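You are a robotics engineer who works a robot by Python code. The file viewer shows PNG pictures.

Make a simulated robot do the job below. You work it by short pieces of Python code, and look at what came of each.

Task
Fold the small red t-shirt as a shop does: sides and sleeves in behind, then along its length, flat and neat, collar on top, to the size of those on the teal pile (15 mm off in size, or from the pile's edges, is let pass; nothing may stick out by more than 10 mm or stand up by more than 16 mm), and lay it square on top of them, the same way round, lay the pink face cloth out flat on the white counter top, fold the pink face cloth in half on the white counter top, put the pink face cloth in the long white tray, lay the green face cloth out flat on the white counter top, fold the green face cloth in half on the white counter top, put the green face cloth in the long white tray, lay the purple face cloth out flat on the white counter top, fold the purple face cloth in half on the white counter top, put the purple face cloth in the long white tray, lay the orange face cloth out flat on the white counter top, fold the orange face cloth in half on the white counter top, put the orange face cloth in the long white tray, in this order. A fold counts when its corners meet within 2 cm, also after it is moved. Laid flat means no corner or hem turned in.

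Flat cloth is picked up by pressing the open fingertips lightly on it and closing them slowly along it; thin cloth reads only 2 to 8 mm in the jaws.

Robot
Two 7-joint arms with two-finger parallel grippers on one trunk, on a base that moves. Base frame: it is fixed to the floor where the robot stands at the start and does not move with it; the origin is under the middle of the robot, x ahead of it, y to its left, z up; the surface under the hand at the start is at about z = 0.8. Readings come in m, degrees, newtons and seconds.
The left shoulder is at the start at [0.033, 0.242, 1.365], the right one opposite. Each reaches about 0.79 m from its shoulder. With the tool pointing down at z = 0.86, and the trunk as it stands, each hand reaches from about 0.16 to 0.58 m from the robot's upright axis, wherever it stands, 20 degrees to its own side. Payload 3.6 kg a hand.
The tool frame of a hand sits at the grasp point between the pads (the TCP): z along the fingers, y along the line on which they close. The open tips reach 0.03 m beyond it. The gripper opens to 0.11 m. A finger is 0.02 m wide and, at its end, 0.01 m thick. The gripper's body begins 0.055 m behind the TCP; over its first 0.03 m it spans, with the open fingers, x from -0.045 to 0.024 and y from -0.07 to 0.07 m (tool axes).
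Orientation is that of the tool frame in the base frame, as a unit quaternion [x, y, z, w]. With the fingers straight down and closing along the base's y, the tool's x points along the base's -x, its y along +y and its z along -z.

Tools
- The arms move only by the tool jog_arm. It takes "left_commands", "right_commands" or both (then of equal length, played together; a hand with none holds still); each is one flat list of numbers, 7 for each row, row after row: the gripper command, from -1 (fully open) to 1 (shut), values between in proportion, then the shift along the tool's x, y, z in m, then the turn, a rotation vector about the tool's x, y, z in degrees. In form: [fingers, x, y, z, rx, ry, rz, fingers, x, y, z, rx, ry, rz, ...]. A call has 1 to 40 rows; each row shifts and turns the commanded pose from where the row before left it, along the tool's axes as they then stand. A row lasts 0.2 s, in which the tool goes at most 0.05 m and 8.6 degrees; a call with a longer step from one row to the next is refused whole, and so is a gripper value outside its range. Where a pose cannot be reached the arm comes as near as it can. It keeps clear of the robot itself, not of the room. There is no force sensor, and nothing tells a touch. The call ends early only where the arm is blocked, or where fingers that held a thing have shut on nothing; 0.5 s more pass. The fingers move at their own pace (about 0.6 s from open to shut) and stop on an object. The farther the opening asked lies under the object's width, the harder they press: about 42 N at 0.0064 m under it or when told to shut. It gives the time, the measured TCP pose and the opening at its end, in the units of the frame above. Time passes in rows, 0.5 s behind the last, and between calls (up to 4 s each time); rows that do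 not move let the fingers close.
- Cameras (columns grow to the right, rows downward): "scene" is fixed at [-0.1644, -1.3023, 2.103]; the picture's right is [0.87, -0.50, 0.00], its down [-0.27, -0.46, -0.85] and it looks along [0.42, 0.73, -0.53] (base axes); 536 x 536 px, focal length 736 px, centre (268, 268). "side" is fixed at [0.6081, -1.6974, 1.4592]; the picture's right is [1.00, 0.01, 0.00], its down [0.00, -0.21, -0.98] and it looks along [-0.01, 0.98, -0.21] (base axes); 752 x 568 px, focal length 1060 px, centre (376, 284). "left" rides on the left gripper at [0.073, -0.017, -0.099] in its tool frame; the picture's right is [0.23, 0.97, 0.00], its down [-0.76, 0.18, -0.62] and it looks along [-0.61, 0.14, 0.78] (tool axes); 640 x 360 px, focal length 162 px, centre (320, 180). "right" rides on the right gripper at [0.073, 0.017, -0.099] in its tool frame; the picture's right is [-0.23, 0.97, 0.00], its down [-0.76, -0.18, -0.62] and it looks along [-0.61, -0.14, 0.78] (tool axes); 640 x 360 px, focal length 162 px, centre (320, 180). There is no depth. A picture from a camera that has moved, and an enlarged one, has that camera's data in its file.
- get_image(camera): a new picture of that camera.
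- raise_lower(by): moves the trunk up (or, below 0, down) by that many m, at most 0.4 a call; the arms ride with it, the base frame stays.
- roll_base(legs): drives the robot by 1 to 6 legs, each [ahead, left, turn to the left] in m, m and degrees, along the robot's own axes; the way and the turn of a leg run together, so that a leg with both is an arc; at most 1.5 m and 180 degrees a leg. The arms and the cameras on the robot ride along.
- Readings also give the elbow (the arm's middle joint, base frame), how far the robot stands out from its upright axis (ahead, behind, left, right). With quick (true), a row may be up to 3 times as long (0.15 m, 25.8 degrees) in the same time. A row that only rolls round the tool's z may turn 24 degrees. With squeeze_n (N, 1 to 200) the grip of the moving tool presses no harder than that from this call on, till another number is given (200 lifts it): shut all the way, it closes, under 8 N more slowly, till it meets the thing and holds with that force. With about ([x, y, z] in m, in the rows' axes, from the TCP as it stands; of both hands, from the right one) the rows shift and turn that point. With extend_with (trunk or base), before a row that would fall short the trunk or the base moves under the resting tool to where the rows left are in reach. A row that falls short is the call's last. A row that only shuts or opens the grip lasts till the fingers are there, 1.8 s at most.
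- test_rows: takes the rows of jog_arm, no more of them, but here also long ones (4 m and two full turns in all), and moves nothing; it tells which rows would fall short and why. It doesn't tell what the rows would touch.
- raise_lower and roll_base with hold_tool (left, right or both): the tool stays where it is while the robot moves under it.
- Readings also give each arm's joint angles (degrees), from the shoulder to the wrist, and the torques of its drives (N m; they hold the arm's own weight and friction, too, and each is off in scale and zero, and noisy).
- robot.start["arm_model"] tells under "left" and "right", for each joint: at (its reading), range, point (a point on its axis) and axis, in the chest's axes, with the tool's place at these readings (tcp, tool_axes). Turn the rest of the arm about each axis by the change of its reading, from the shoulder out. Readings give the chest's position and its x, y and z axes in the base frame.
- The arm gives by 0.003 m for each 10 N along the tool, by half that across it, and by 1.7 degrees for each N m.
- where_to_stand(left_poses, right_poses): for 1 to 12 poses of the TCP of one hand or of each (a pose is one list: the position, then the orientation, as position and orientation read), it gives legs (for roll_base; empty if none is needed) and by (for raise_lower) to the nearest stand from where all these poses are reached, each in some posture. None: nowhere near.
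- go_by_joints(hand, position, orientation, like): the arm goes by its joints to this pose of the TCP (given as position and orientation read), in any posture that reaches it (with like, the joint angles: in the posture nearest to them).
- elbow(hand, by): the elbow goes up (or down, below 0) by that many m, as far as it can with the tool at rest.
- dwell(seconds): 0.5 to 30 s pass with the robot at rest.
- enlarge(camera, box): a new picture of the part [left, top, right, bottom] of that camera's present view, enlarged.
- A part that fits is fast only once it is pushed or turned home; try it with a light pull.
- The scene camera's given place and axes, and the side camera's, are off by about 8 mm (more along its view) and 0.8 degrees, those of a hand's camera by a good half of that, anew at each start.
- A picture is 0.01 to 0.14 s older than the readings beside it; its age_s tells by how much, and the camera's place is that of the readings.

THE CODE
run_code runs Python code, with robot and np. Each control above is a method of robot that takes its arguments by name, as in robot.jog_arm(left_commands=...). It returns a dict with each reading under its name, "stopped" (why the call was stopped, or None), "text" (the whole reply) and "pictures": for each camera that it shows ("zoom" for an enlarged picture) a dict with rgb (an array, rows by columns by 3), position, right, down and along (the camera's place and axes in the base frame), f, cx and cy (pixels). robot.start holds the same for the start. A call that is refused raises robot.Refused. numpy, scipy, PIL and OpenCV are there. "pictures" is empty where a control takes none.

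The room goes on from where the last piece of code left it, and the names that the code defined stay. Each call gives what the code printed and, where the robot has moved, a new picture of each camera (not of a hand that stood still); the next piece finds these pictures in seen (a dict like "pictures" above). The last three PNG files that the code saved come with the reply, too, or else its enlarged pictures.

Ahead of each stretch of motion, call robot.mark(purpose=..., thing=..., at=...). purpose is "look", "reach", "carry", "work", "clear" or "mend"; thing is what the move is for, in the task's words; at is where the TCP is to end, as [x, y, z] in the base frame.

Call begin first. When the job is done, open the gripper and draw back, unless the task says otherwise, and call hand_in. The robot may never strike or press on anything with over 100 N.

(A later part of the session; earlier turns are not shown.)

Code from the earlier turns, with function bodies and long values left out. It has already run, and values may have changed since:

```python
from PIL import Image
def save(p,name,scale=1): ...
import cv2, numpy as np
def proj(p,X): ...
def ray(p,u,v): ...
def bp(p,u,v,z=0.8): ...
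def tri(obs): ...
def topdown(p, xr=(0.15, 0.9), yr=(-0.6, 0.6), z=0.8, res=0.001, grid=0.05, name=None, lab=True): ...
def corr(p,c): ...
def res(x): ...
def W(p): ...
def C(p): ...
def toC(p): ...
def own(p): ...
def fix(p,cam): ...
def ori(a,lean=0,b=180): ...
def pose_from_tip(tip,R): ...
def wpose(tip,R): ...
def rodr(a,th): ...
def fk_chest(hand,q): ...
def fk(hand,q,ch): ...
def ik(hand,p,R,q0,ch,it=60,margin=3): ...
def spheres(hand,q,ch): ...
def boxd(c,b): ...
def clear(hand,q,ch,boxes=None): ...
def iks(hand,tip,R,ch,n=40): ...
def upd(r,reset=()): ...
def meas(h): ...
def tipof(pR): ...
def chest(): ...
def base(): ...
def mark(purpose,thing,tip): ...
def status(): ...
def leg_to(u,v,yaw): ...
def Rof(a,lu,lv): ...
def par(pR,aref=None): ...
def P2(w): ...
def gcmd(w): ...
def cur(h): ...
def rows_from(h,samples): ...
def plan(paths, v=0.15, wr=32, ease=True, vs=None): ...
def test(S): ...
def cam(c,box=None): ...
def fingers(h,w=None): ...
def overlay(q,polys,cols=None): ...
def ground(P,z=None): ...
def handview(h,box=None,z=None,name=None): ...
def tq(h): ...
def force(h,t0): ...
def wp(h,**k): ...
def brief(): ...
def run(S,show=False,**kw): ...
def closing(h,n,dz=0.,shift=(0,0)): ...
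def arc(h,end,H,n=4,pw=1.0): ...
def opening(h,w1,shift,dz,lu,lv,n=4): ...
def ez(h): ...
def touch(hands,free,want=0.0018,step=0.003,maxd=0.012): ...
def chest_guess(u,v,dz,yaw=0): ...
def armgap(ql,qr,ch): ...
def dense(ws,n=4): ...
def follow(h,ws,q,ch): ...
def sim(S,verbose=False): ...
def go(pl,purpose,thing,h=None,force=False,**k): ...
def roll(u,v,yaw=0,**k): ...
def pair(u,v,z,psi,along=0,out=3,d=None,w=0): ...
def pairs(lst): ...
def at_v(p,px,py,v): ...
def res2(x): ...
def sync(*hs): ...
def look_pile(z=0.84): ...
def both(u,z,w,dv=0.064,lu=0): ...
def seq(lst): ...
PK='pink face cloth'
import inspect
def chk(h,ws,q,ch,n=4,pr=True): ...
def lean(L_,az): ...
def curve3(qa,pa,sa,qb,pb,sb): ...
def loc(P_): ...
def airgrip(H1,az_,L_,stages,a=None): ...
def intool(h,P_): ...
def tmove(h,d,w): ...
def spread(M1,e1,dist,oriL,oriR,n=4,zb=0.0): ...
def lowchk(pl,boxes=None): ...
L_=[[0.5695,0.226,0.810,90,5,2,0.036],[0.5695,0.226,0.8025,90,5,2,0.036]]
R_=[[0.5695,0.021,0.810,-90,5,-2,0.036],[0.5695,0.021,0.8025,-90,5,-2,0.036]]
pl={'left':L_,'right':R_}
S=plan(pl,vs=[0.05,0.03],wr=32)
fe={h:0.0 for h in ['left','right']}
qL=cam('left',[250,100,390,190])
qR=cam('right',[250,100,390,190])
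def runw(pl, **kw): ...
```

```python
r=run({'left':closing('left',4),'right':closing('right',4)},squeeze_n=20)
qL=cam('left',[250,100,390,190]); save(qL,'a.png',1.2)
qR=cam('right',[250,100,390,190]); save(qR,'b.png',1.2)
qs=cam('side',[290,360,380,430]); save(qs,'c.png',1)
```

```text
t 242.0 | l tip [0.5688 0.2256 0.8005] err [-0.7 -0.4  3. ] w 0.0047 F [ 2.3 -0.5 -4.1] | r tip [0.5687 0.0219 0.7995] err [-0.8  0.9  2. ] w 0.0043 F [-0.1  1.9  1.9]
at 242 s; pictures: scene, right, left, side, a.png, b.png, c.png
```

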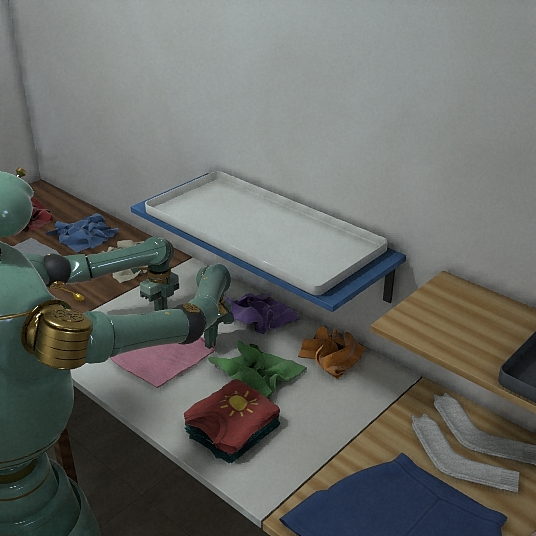

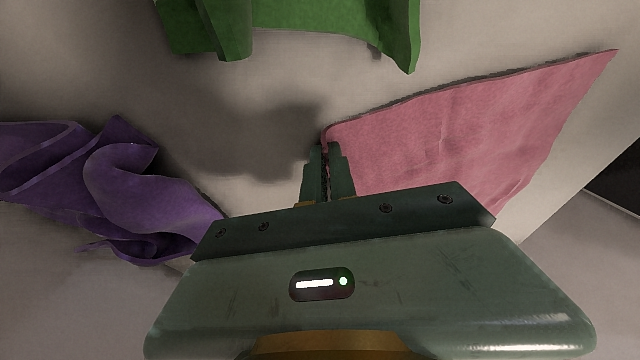

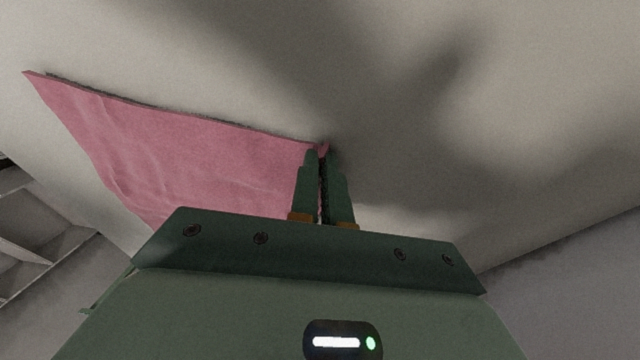

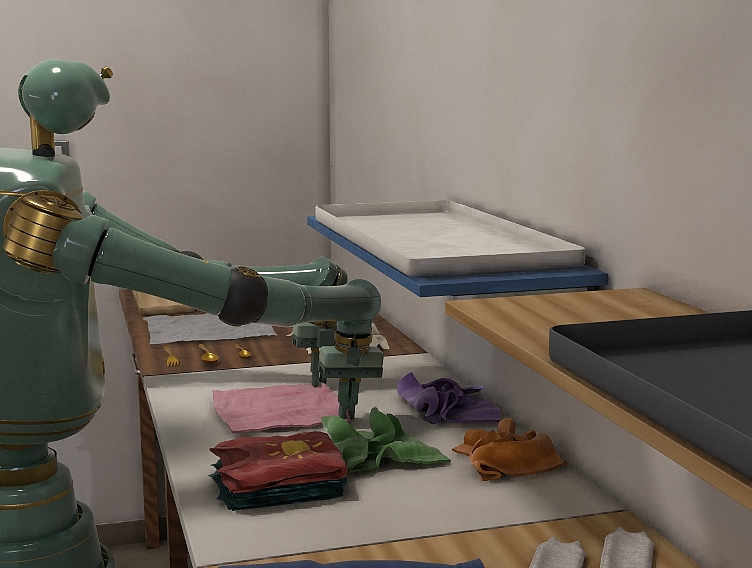

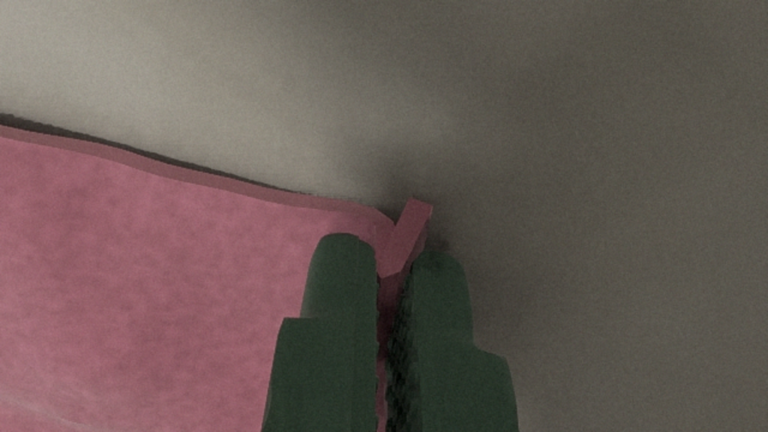

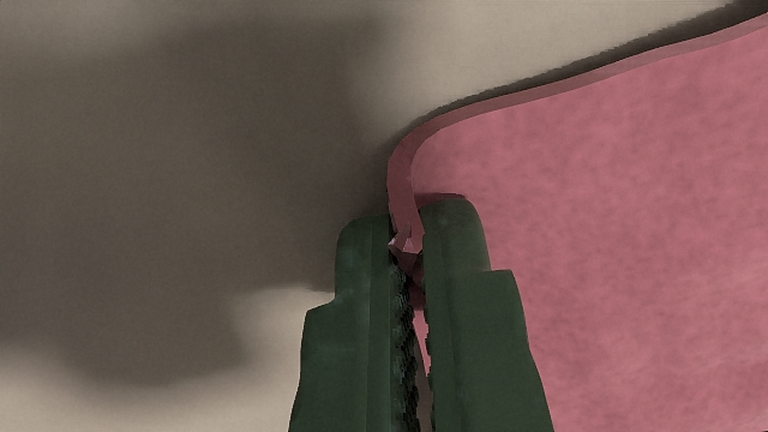

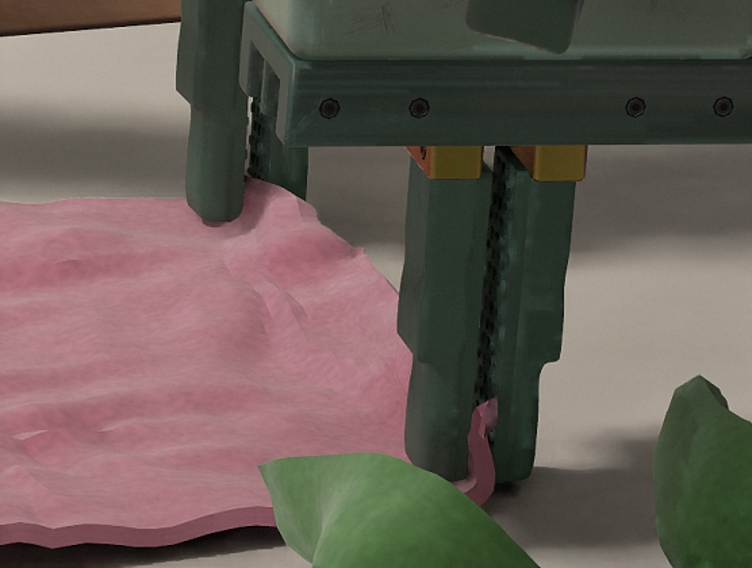

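```python
qLf=cam('left'); qRf=cam('right')
print('NL',bp(qLf,24,72,0.802),'NR',bp(qRf,617,50,0.803))
prof=[(0.563,0.815,-3),(0.540,0.848,-14),(0.505,0.872,-17),(0.465,0.878,-17),(0.425,0.866,-15),(0.393,0.841,-12),(0.376,0.816,-8)]
L_=[[u_,0.226-0.001*i/6,z_,90,l_,2,0] for i,(u_,z_,l_) in enumerate(prof)]
R_=[[u_+0.003*i/6,0.0215-0.002*i/6,z_,-90,l_,-2,0] for i,(u_,z_,l_) in enumerate(prof)]
pl={'left':L_,'right':R_}
S=plan(pl,v=0.11,wr=30); sim(S,True); test(S)
```

```text
NL [0.3451 0.2401 0.802 ] NR [ 0.3432 -0.0017  0.803 ]
left [ 0.5681  0.226   0.8028 90.      2.3324  2.      0.    ] [  60.    3.  -41.   54.   76. -119.  -19.] 0.034 0.0
left [ 0.5639  0.226   0.8133 90.     -2.2952  2.      0.    ] [  56.    6.  -41.   65.   75. -121.  -14.] 0.025 0.0
left [ 0.5548  0.2259  0.8288 90.     -8.3143  2.      0.    ] [  52.    9.  -42.   78.   74. -123.   -9.] 0.025 0.0
left [  0.5407   0.2258   0.8473  90.     -13.8806   2.       0.    ] [  49.   12.  -42.   89.   73. -125.   -4.] 0.04 0.0
left [  0.5244   0.2258   0.8617  90.     -16.0274   2.       0.    ] [  47.   14.  -42.   97.   74. -129.    2.] 0.056 0.0
left [  0.5057   0.2257   0.8718  90.     -16.9984   2.       0.    ] [  46.   15.  -43.  103.   77. -134.    7.] 0.075 0.0
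left [  0.4851   0.2256   0.8762  90.     -17.       2.       0.    ] [  44.   16.  -43.  108.   81. -139.   13.] 0.094 0.0
left [  0.4637   0.2255   0.878   90.     -16.9965   2.       0.    ] [  43.   18.  -44.  113.   84. -142.   19.] 0.115 0.0
left [  0.4428   0.2254   0.8735  90.     -16.2021   2.       0.    ] [  41.   19.  -46.  117.   86. -145.   23.] 0.133 0.0
left [  0.4231   0.2253   0.8651  90.     -14.8718   2.       0.    ] [  39.   20.  -47.  119.   88. -146.   26.] 0.149 0.0
left [  0.4047   0.2252   0.8523  90.     -13.3636   2.       0.    ] [  37.   21.  -48.  121.   87. -146.   27.] 0.164 0.0
left [  0.3908   0.2252   0.8385  90.     -11.6484   2.       0.    ] [  35.   21.  -49.  121.   86. -145.   27.] 0.174 0.0
left [ 0.3808  0.2251  0.8247 90.     -9.4906  2.      0.    ] [  33.   21.  -49.  120.   85. -143.   26.] 0.179 0.0
left [ 0.376  0.225  0.816 90.    -8.     2.     0.   ] [  32.   21.  -49.  119.   85. -142.   24.] 0.181 0.0
 sim left 14 rows; end q [  32.   21.  -49.  119.   85. -142.   24.] min clr 0.025@2 max err 0.0000@0
right [  0.5681   0.0213   0.8028 -90.       2.3324  -2.       0.    ] [  76.   13.  -81.   55. -136.   97.  102.] 0.035 0.0
right [  0.5639   0.0215   0.8133 -90.      -2.2952  -2.       0.    ] [  75.   17.  -81.   66. -140.   96.  109.] 0.025 0.0
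right [  0.555    0.0214   0.8288 -90.      -8.3143  -2.       0.    ] [  75.   22.  -81.   78. -145.   94.  118.] 0.025 0.0
right [  0.5412   0.0212   0.8473 -90.     -13.8806  -2.       0.    ] [  75.   27.  -82.   90. -150.   95.  125.] 0.04 0.0
right [  0.5251   0.021    0.8617 -90.     -16.0274  -2.       0.    ] [  76.   29.  -83.   97. -153.   97.  129.] 0.056 0.0
right [  0.5067   0.0208   0.8718 -90.     -16.9984  -2.       0.    ] [  76.   31.  -83.  103. -155.   99.  132.] 0.074 0.0
right [  0.4864   0.0207   0.8762 -90.     -17.      -2.       0.    ] [  76.   32.  -84.  108. -156.  101.  134.] 0.093 0.0
right [  0.4652   0.0205   0.878  -90.     -16.9965  -2.       0.    ] [  76.   34.  -85.  113. -158.  103.  137.] 0.113 0.0
right [  0.4445   0.0203   0.8735 -90.     -16.2021  -2.       0.    ] [  75.   35.  -86.  117. -159.  104.  139.] 0.131 0.0
right [  0.4251   0.0201   0.8651 -90.     -14.8718  -2.       0.    ] [  74.   35.  -86.  119. -160.  105.  141.] 0.147 0.0
right [  0.407    0.02     0.8523 -90.     -13.3636  -2.       0.    ] [  72.   36.  -87.  121. -161.  105.  142.] 0.161 0.0
right [  0.3934   0.0198   0.8385 -90.     -11.6484  -2.       0.    ] [  70.   36.  -88.  121. -161.  105.  143.] 0.171 0.0
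right [  0.3837   0.0196   0.8247 -90.      -9.4906  -2.       0.    ] [  69.   36.  -89.  120. -160.  104.  143.] 0.176 0.0
right [  0.379    0.0195   0.816  -90.      -8.      -2.       0.    ] [  68.   35.  -89.  120. -159.  103.  143.] 0.178 0.0
 sim right 14 rows; end q [  68.   35.  -89.  120. -159.  103.  143.] min clr 0.025@2 max err 0.0000@0
 gap 0.104@1
 test: every row is in reach
at 242 s; pictures: scene, side
```

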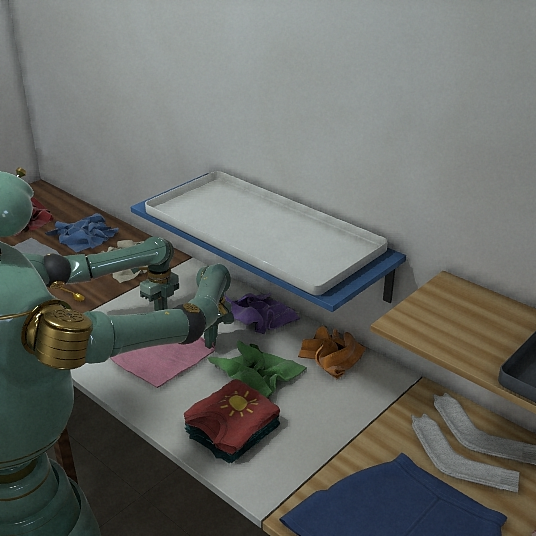

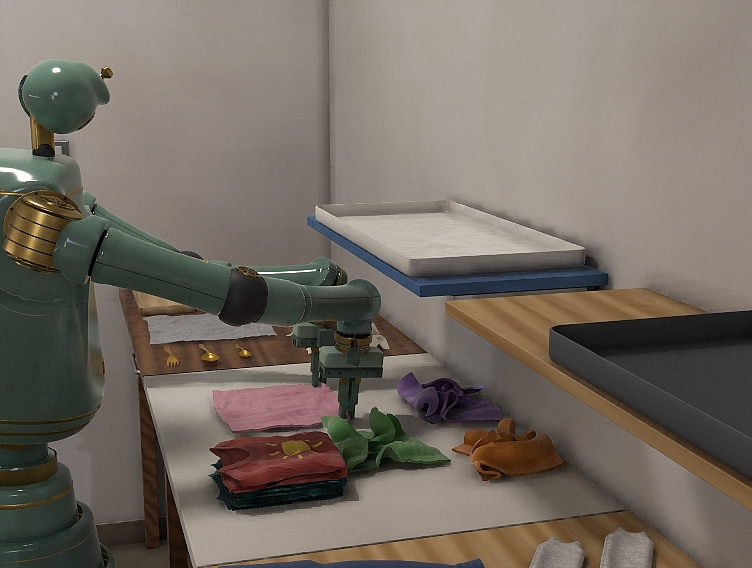

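```python
mark('work',PK,L_[-1][:3]); r=run(S)
def both_top(xr,yr,z=0.803):
    global qLf,qRf
    qLf=cam('left'); qRf=cam('right')
    topdown(qLf,xr=xr,yr=yr,z=z,res=0.0005,grid=0.02,name='_l.png'); topdown(qRf,xr=xr,yr=yr,z=z,res=0.0005,grid=0.02,name='_r.png')
    a_=Image.open('_l.png'); b_=Image.open('_r.png'); im_=Image.new('RGB',(a_.width*2+10,a_.height)); im_.paste(a_,(0,0)); im_.paste(b_,(a_.width+10,0)); return im_
im_=both_top((0.28,0.52),(-0.04,0.28))
qL=cam('left',[220,90,420,200]); qR=cam('right',[220,90,420,200])
Image.fromarray(np.hstack([qL['rgb'],qR['rgb']])).save('b.png')
qs=cam('side',[190,360,320,440]); save(qs,'c.png',1.2); im_.save('a.png')
```

```text
t 245.1 | l tip [0.3756 0.2245 0.8164] err [-0.4 -0.5  0.4] w 0.0047 F [12.  -3.6 -4.2] | r tip [0.3782 0.0199 0.8161] err [-0.8  0.4  0.1] w 0.0040 F [3.7 1.4 4.8]
at 245 s; pictures: scene, right, left, side, b.png, c.png, a.png
```

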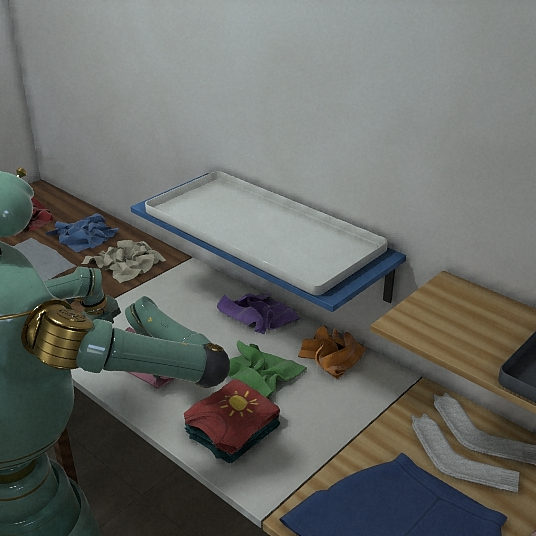

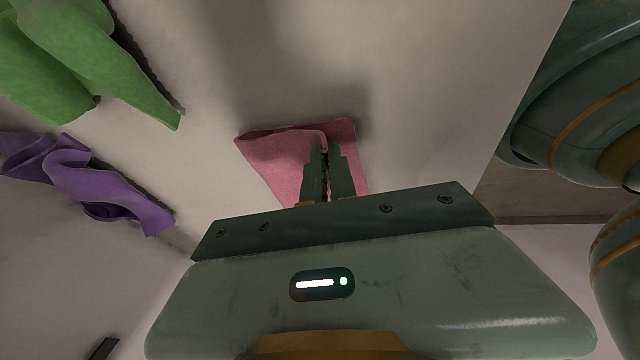

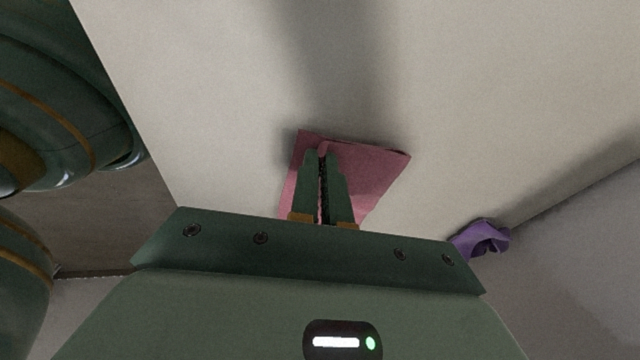

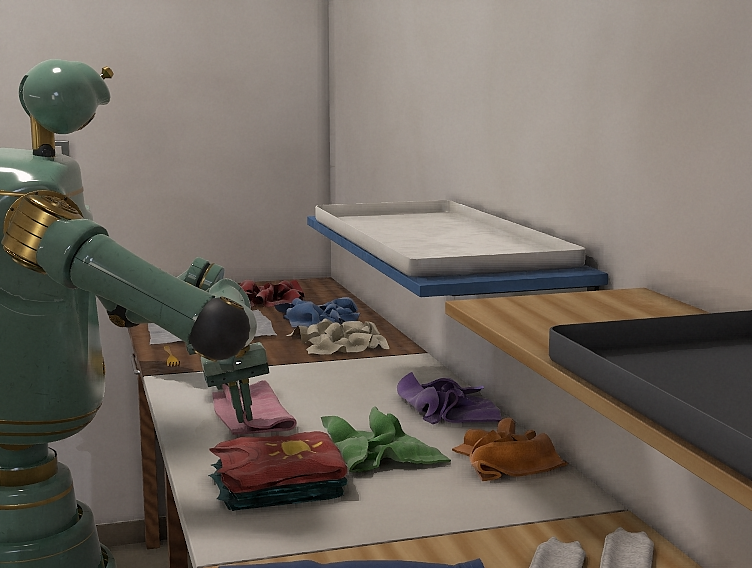

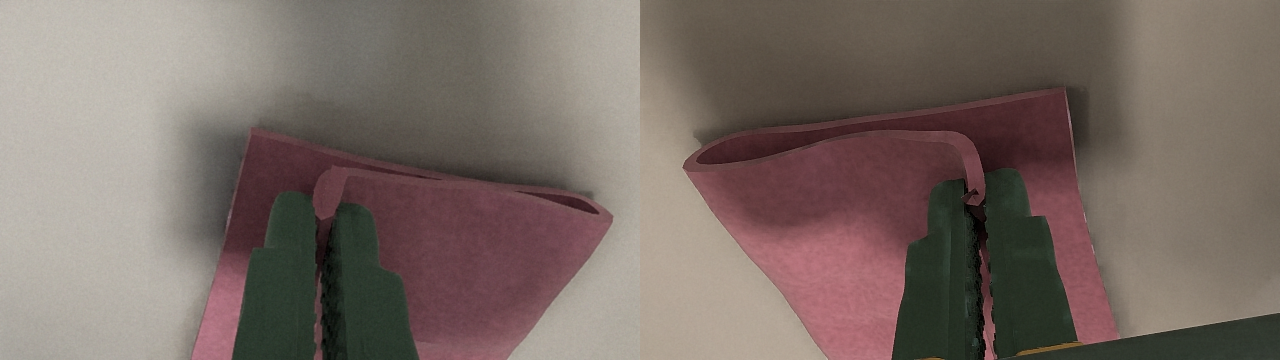

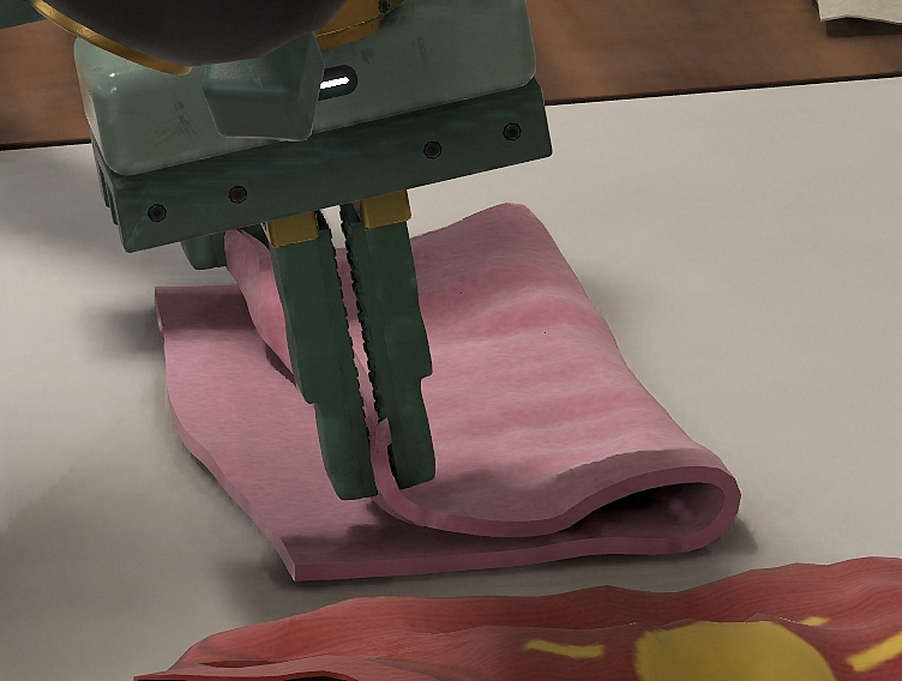

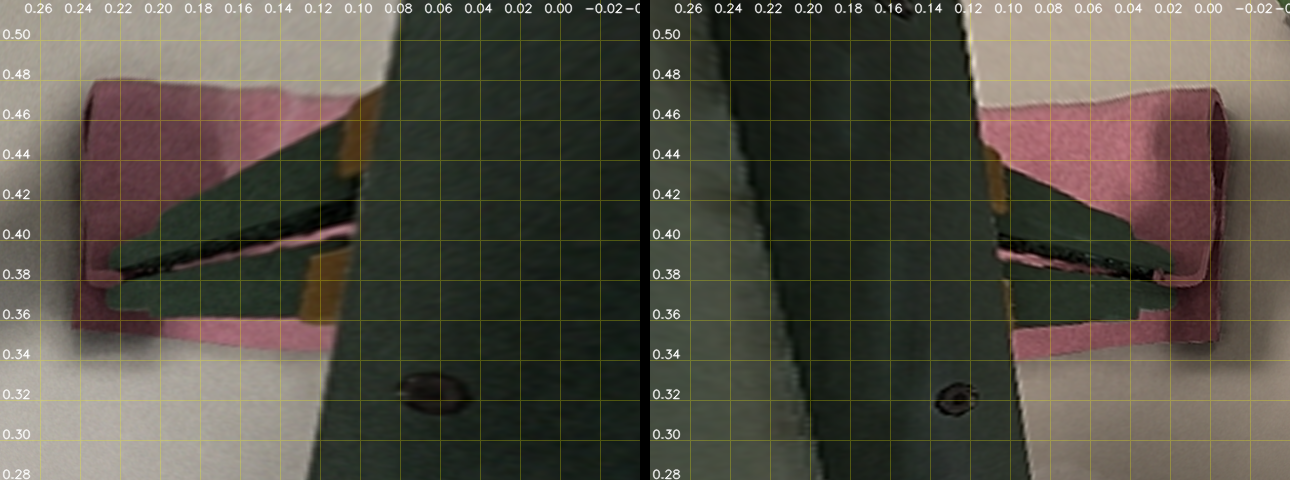

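```python
pl={}
for h in ['left','right']:
    pl[h]=[wp(h,d=[-0.006,0,0],lu=-6,w=0.014),wp(h,d=[-0.017,0,0.001],lu=-3,w=0.034),wp(h,d=[-0.026,0,0.008],lu=-3,w=0.038),wp(h,d=[-0.026,0,0.022],lu=-4,w=0.040)]
S=plan(pl,vs=[0.03,0.04,0.04,0.05],wr=30); sim(S)
mark('clear',PK,pl['left'][-1][:3]); r=run(S,squeeze_n=200)
def look2(xr,yr,sbox,z=0.803):
    global qL,qR,qs
    im_=both_top(xr,yr,z)
    qL=cam('left',[220,90,420,200]); qR=cam('right',[220,90,420,200])
    Image.fromarray(np.hstack([qL['rgb'],qR['rgb']])).save('b.png')
    qs=cam('side',sbox); save(qs,'c.png',1.2); im_.save('a.png')
look2((0.28,0.52),(-0.04,0.28),[190,360,320,440])
```

```text
sim left 7 rows; end q [  41.   26.  -57.  124.  100. -144.   38.] min clr 0.177@2 max err 0.0000@0
 sim right 7 rows; end q [  71.   36.  -90.  124. -154.  106.  145.] min clr 0.174@2 max err 0.0000@0
 gap 0.105@1
t 247.0 | l tip [0.35   0.2255 0.8379] err [-0.   0.5 -0.1] w 0.0392 F [ 7.7 -2.2 -0.6] | r tip [0.3526 0.0201 0.8381] err [-0.4  0.6  0.1] w 0.0400 F [4.7 0.7 6. ]
at 247 s; pictures: scene, right, left, side, b.png, c.png, a.png
```

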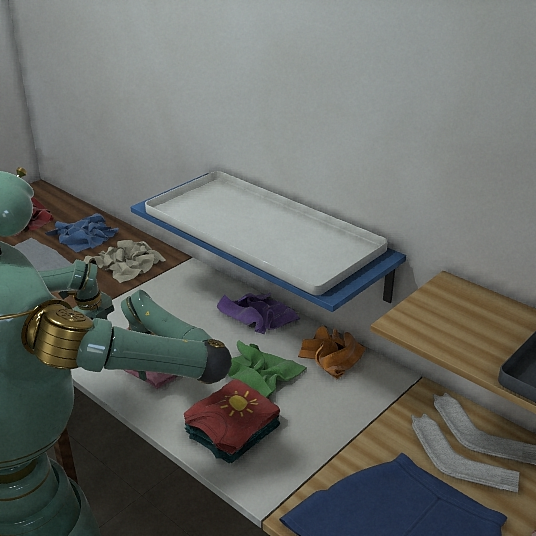

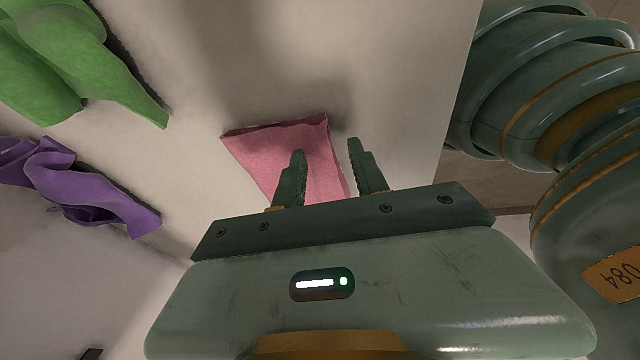

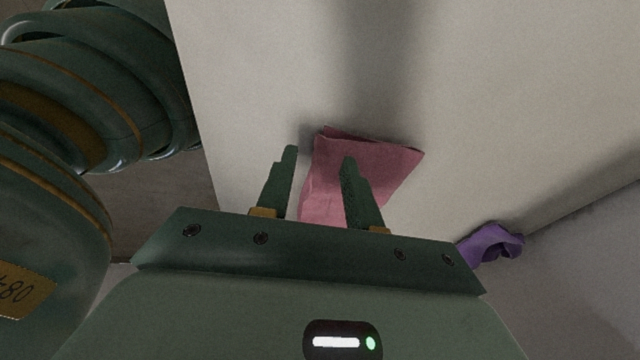

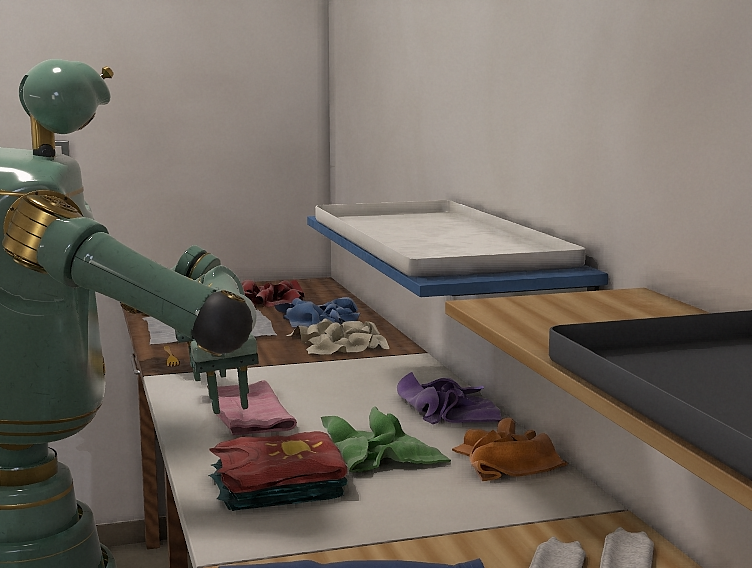

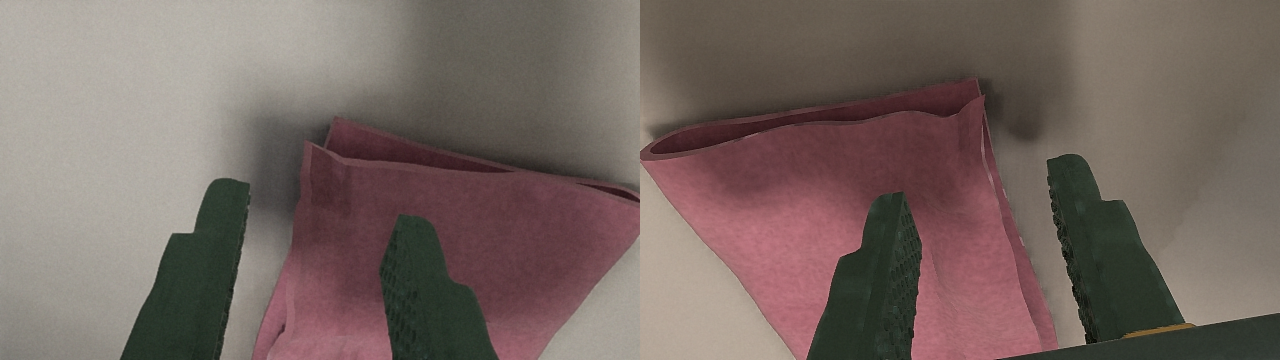

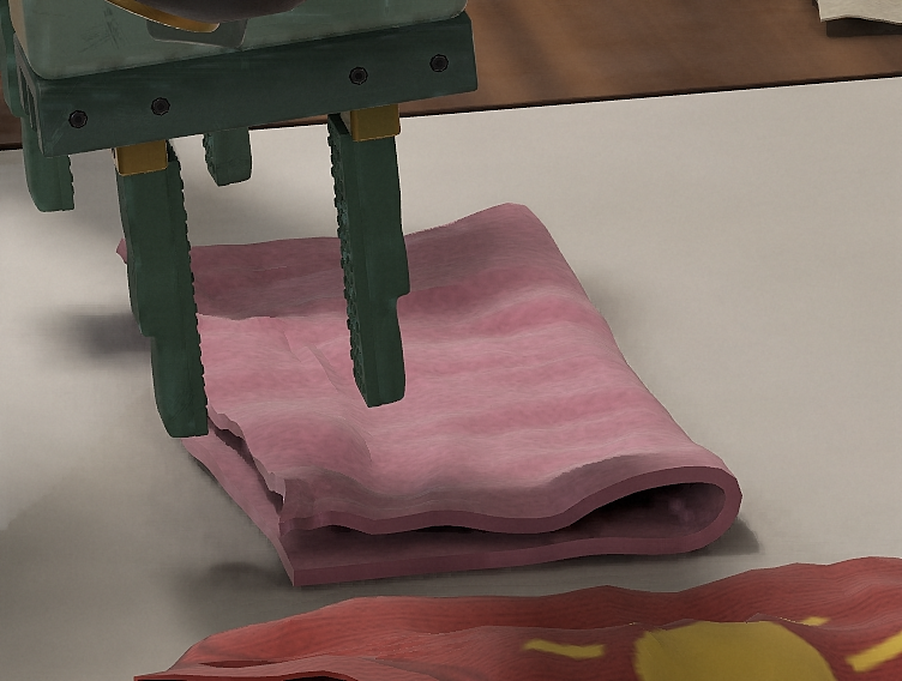

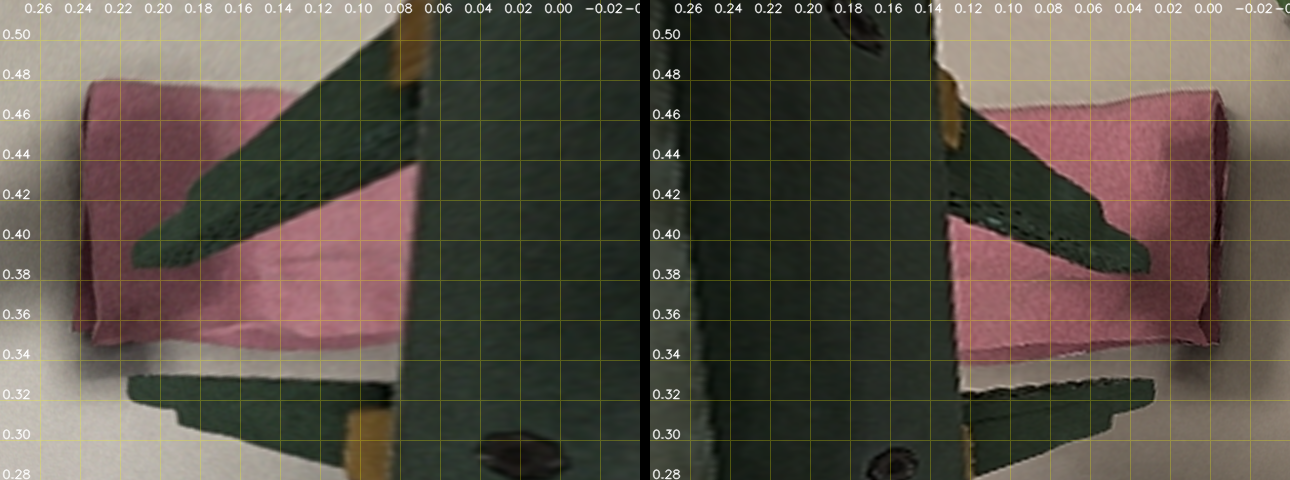

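```python
pl={'left':[[0.346,0.231,0.818,90,-1,2,0.040],[0.335,0.234,0.8065,90,0,1,0.040],[0.333,0.234,0.8045,90,0,1,0.040]],
    'right':[[0.349,0.010,0.818,-90,-1,-2,0.040],[0.337,0.006,0.8065,-90,0,-1,0.040],[0.335,0.006,0.8045,-90,0,-1,0.040]]}
S=plan(pl,vs=[0.05,0.035,0.01],wr=30); sim(S)
mark('work',PK,pl['left'][-1][:3]); r=run(S)
qs=cam('side',[190,360,320,440]); save(qs,'d.png',1.2)
```

```text
sim left 8 rows; end q [  38.   28.  -58.  121.   95. -138.   32.] min clr 0.182@1 max err 0.0000@0
 sim right 8 rows; end q [  67.   38.  -91.  122. -153.  103.  143.] min clr 0.179@1 max err 0.0000@0
 gap 0.109@0
t 248.7 | l tip [0.333  0.2337 0.8044] err [-0.  -0.3 -0.1] w 0.0392 F [13.2 -6.7 -3.8] | r tip [0.3351 0.0064 0.8049] err [0.1 0.4 0.4] w 0.0400 F [6.4 1.5 7.7]
at 249 s; pictures: scene, right, left, side, d.png
```

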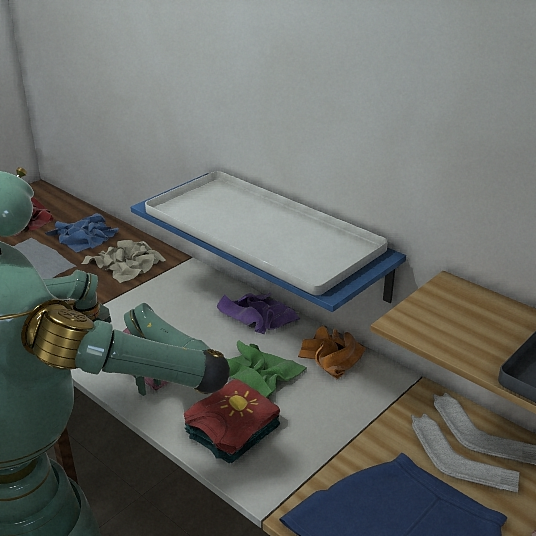

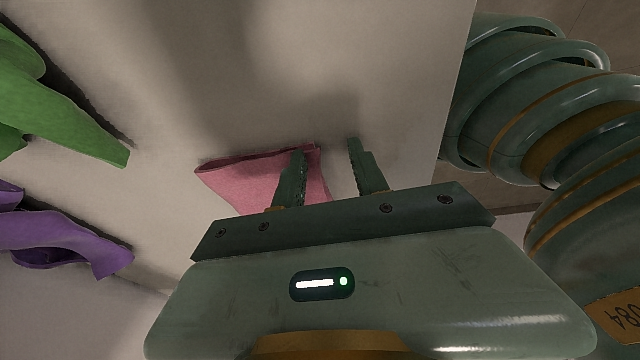

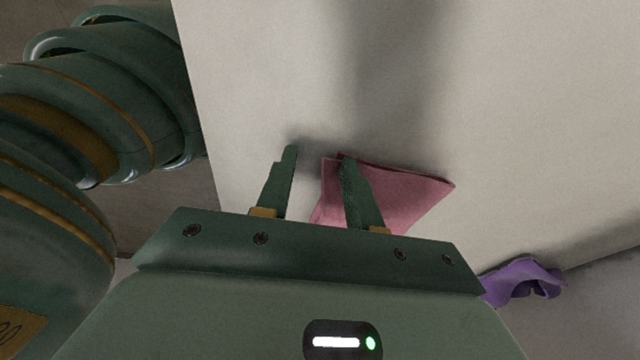

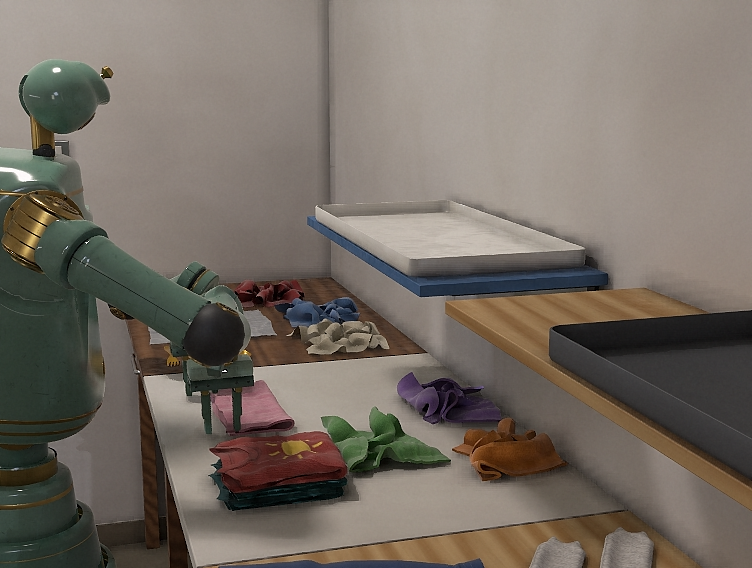

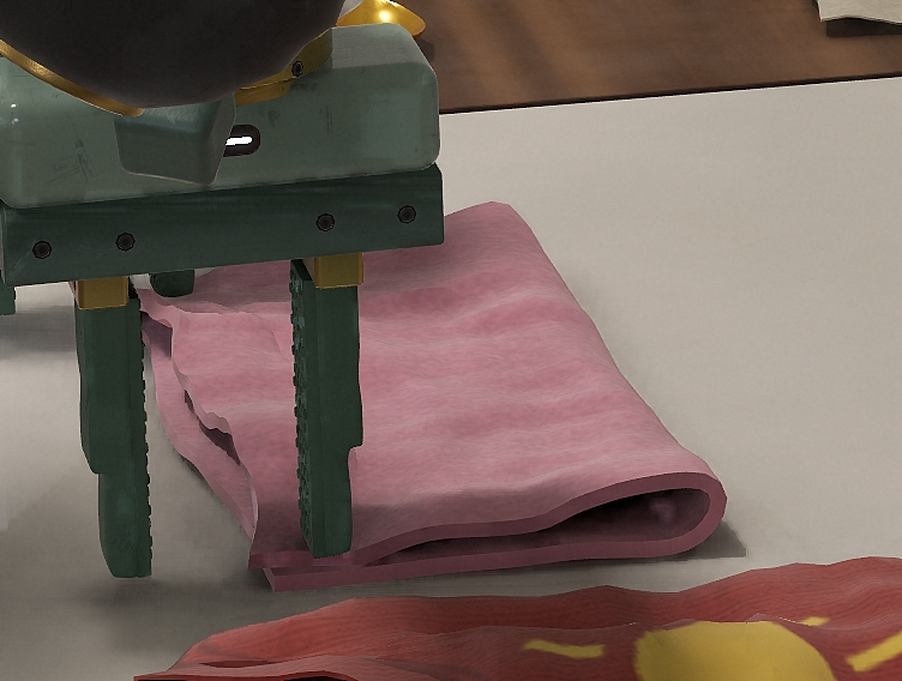

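```python
pl={'left':[wp('left',z=0.815),[0.350,0.222,0.828,90,-4,2,0.044]],
    'right':[wp('right',z=0.815),[0.355,0.018,0.828,-90,-4,-2,0.044]]}
S=plan(pl,vs=[0.04,0.06],wr=30); sim(S)
mark('clear',PK,pl['left'][-1][:3]); r=run(S)
look2((0.28,0.52),(-0.04,0.28),[190,360,320,440])
```

```text
sim left 6 rows; end q [  41.   27.  -59.  122.   96. -139.   35.] min clr 0.187@5 max err 0.0000@0
 sim right 6 rows; end q [  70.   36.  -90.  123. -154.  104.  144.] min clr 0.182@5 max err 0.0000@0
 gap 0.104@5
t 250.4 | l tip [0.3499 0.2221 0.828 ] err [-0.1  0.1 -0. ] w 0.0421 F [ 9.5 -2.5 -2.3] | r tip [0.3543 0.0181 0.8281] err [-0.7  0.1  0.1] w 0.0428 F [ 3.1 -1.5  7.3]
at 250 s; pictures: scene, right, left, side, b.png, c.png, a.png
```

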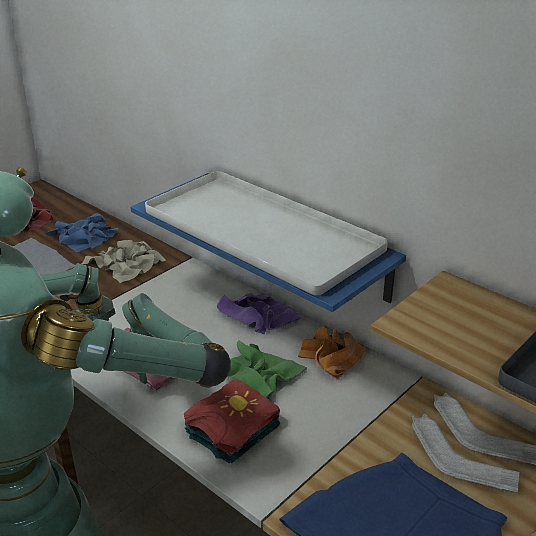

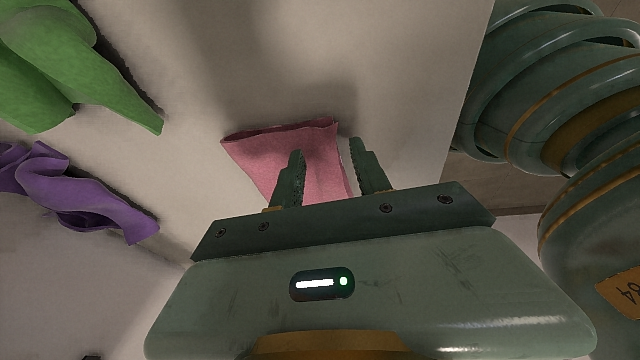

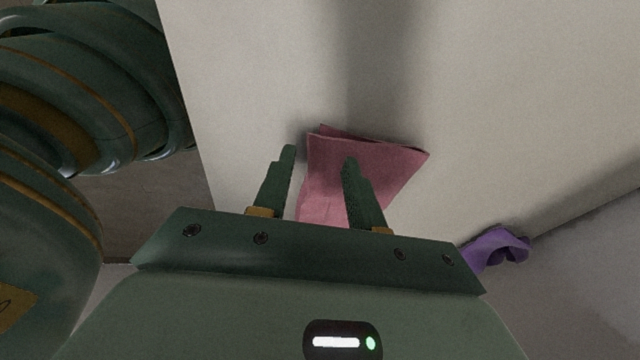

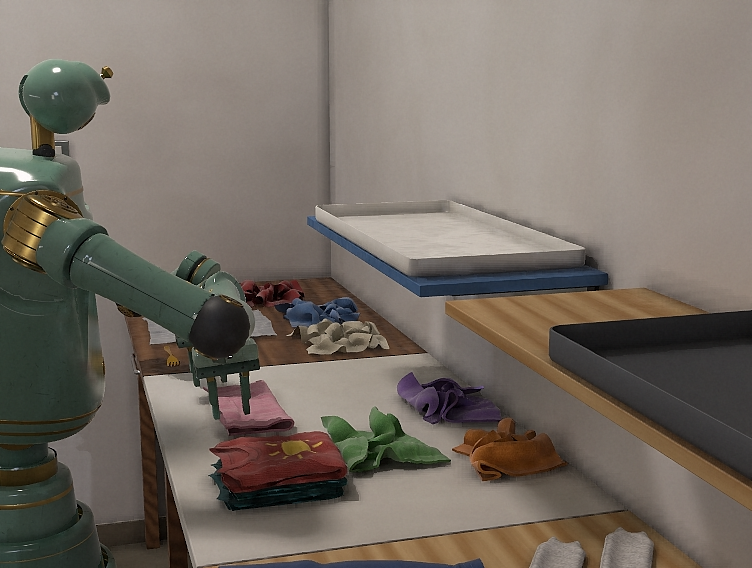

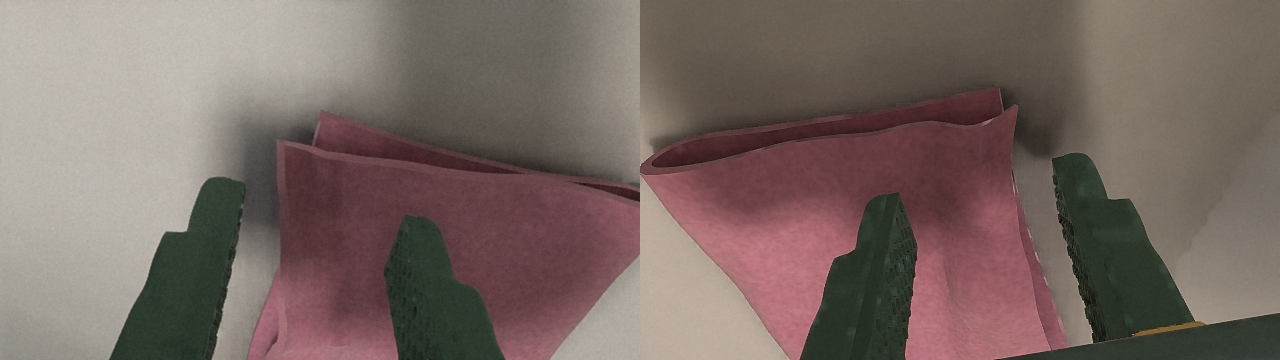

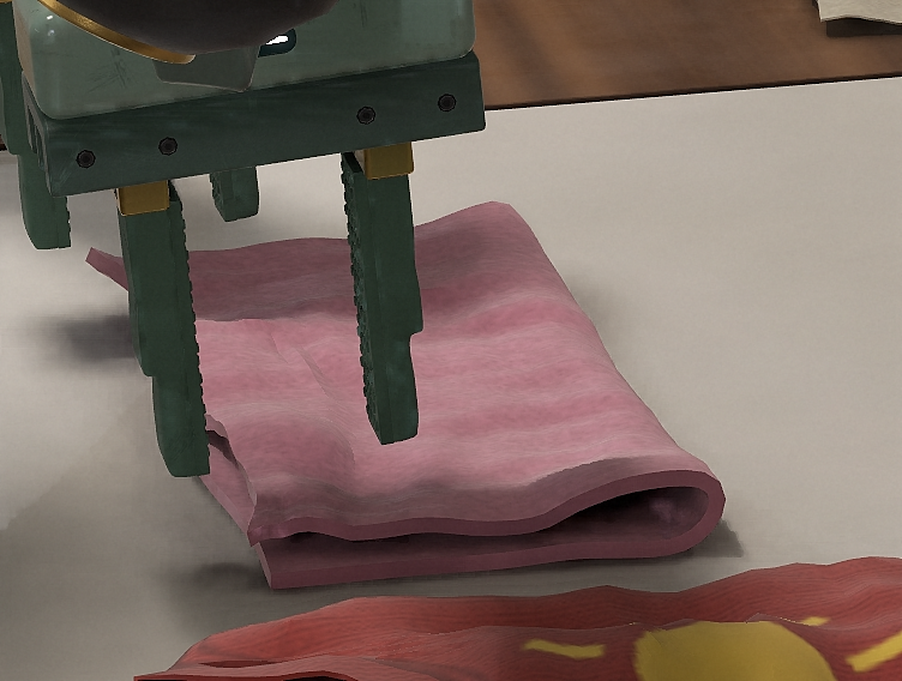

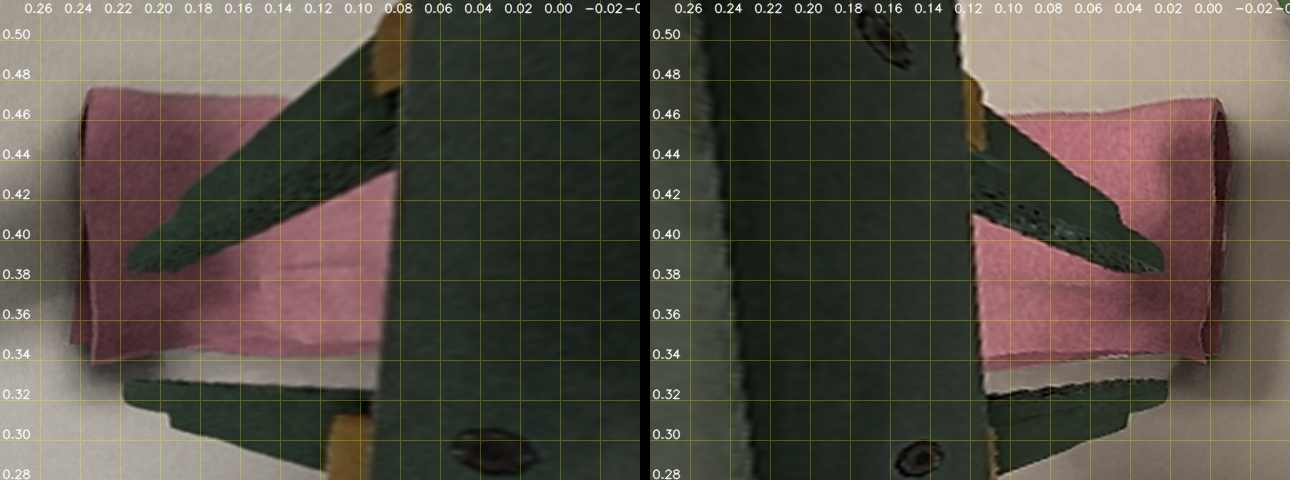

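```python
RT=tri([(qR,1017-640,106),(qs,250/1.2,540/1.2)]); RB=tri([(qR,999-640,90),(qs,271/1.2,580/1.2)])
LT=tri([(qL,279,142),(qs,89/1.2,256/1.2)]); LB=bp(qL,322,112,0.802)
print(RT,RB,np.linalg.norm(RT[0]-RB[0])); print(LT,LB,np.linalg.norm(LT[0]-LB))
qc=cam('scene',[90,310,210,410]); save(qc,'a.png',1.5)
```

```text
(array([ 0.3405, -0.0008,  0.8086]), [np.float64(0.0021), np.float64(0.0021)]) (array([ 0.3454, -0.0025,  0.7978]), [np.float64(0.002), np.float64(0.002)]) 0.012049878114687579
(array([0.3351, 0.2385, 0.813 ]), [np.float64(0.002), np.float64(0.002)]) [0.3486 0.2447 0.802 ] 0.018427940017652463
at 250 s; pictures: a.png
```

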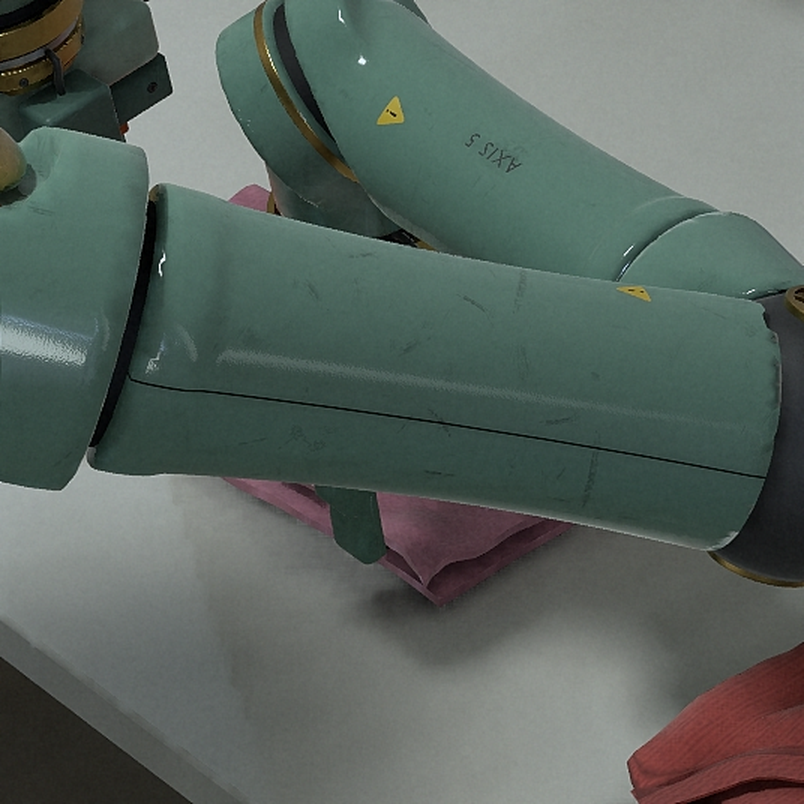

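```python
pl={'left':[[0.350,0.225,0.812,90,-8,2,0.044],[0.354,0.226,0.8065,90,-8,2,0.044],[0.366,0.227,0.8055,90,-8,2,0.044]],
    'right':[[0.355,0.017,0.812,-90,-8,-2,0.044],[0.358,0.016,0.8065,-90,-8,-2,0.044],[0.365,0.016,0.8055,-90,-8,-2,0.044]]}
S=plan(pl,vs=[0.05,0.03,0.02],wr=30); sim(S); test(S)
mark('reach',PK,pl['left'][-1][:3]); r=run(S)
look2((0.28,0.52),(-0.04,0.28),[190,360,320,440])
```

```text
sim left 8 rows; end q [  36.   26.  -56.  120.   82. -133.   24.] min clr 0.194@7 max err 0.0000@0
 sim right 8 rows; end q [  67.   36.  -92.  121. -160.  101.  146.] min clr 0.189@0 max err 0.0000@0
 gap 0.105@0
 test: every row is in reach
t 252.3 | l tip [0.3654 0.2269 0.8051] err [-0.6 -0.1 -0.4] w 0.0421 F [12.9 -5.9 -5.5] | r tip [0.3642 0.0162 0.8053] err [-0.8  0.2 -0.2] w 0.0428 F [ 5.3 -0.5  4.2]
at 252 s; pictures: scene, right, left, side, b.png, c.png, a.png
```

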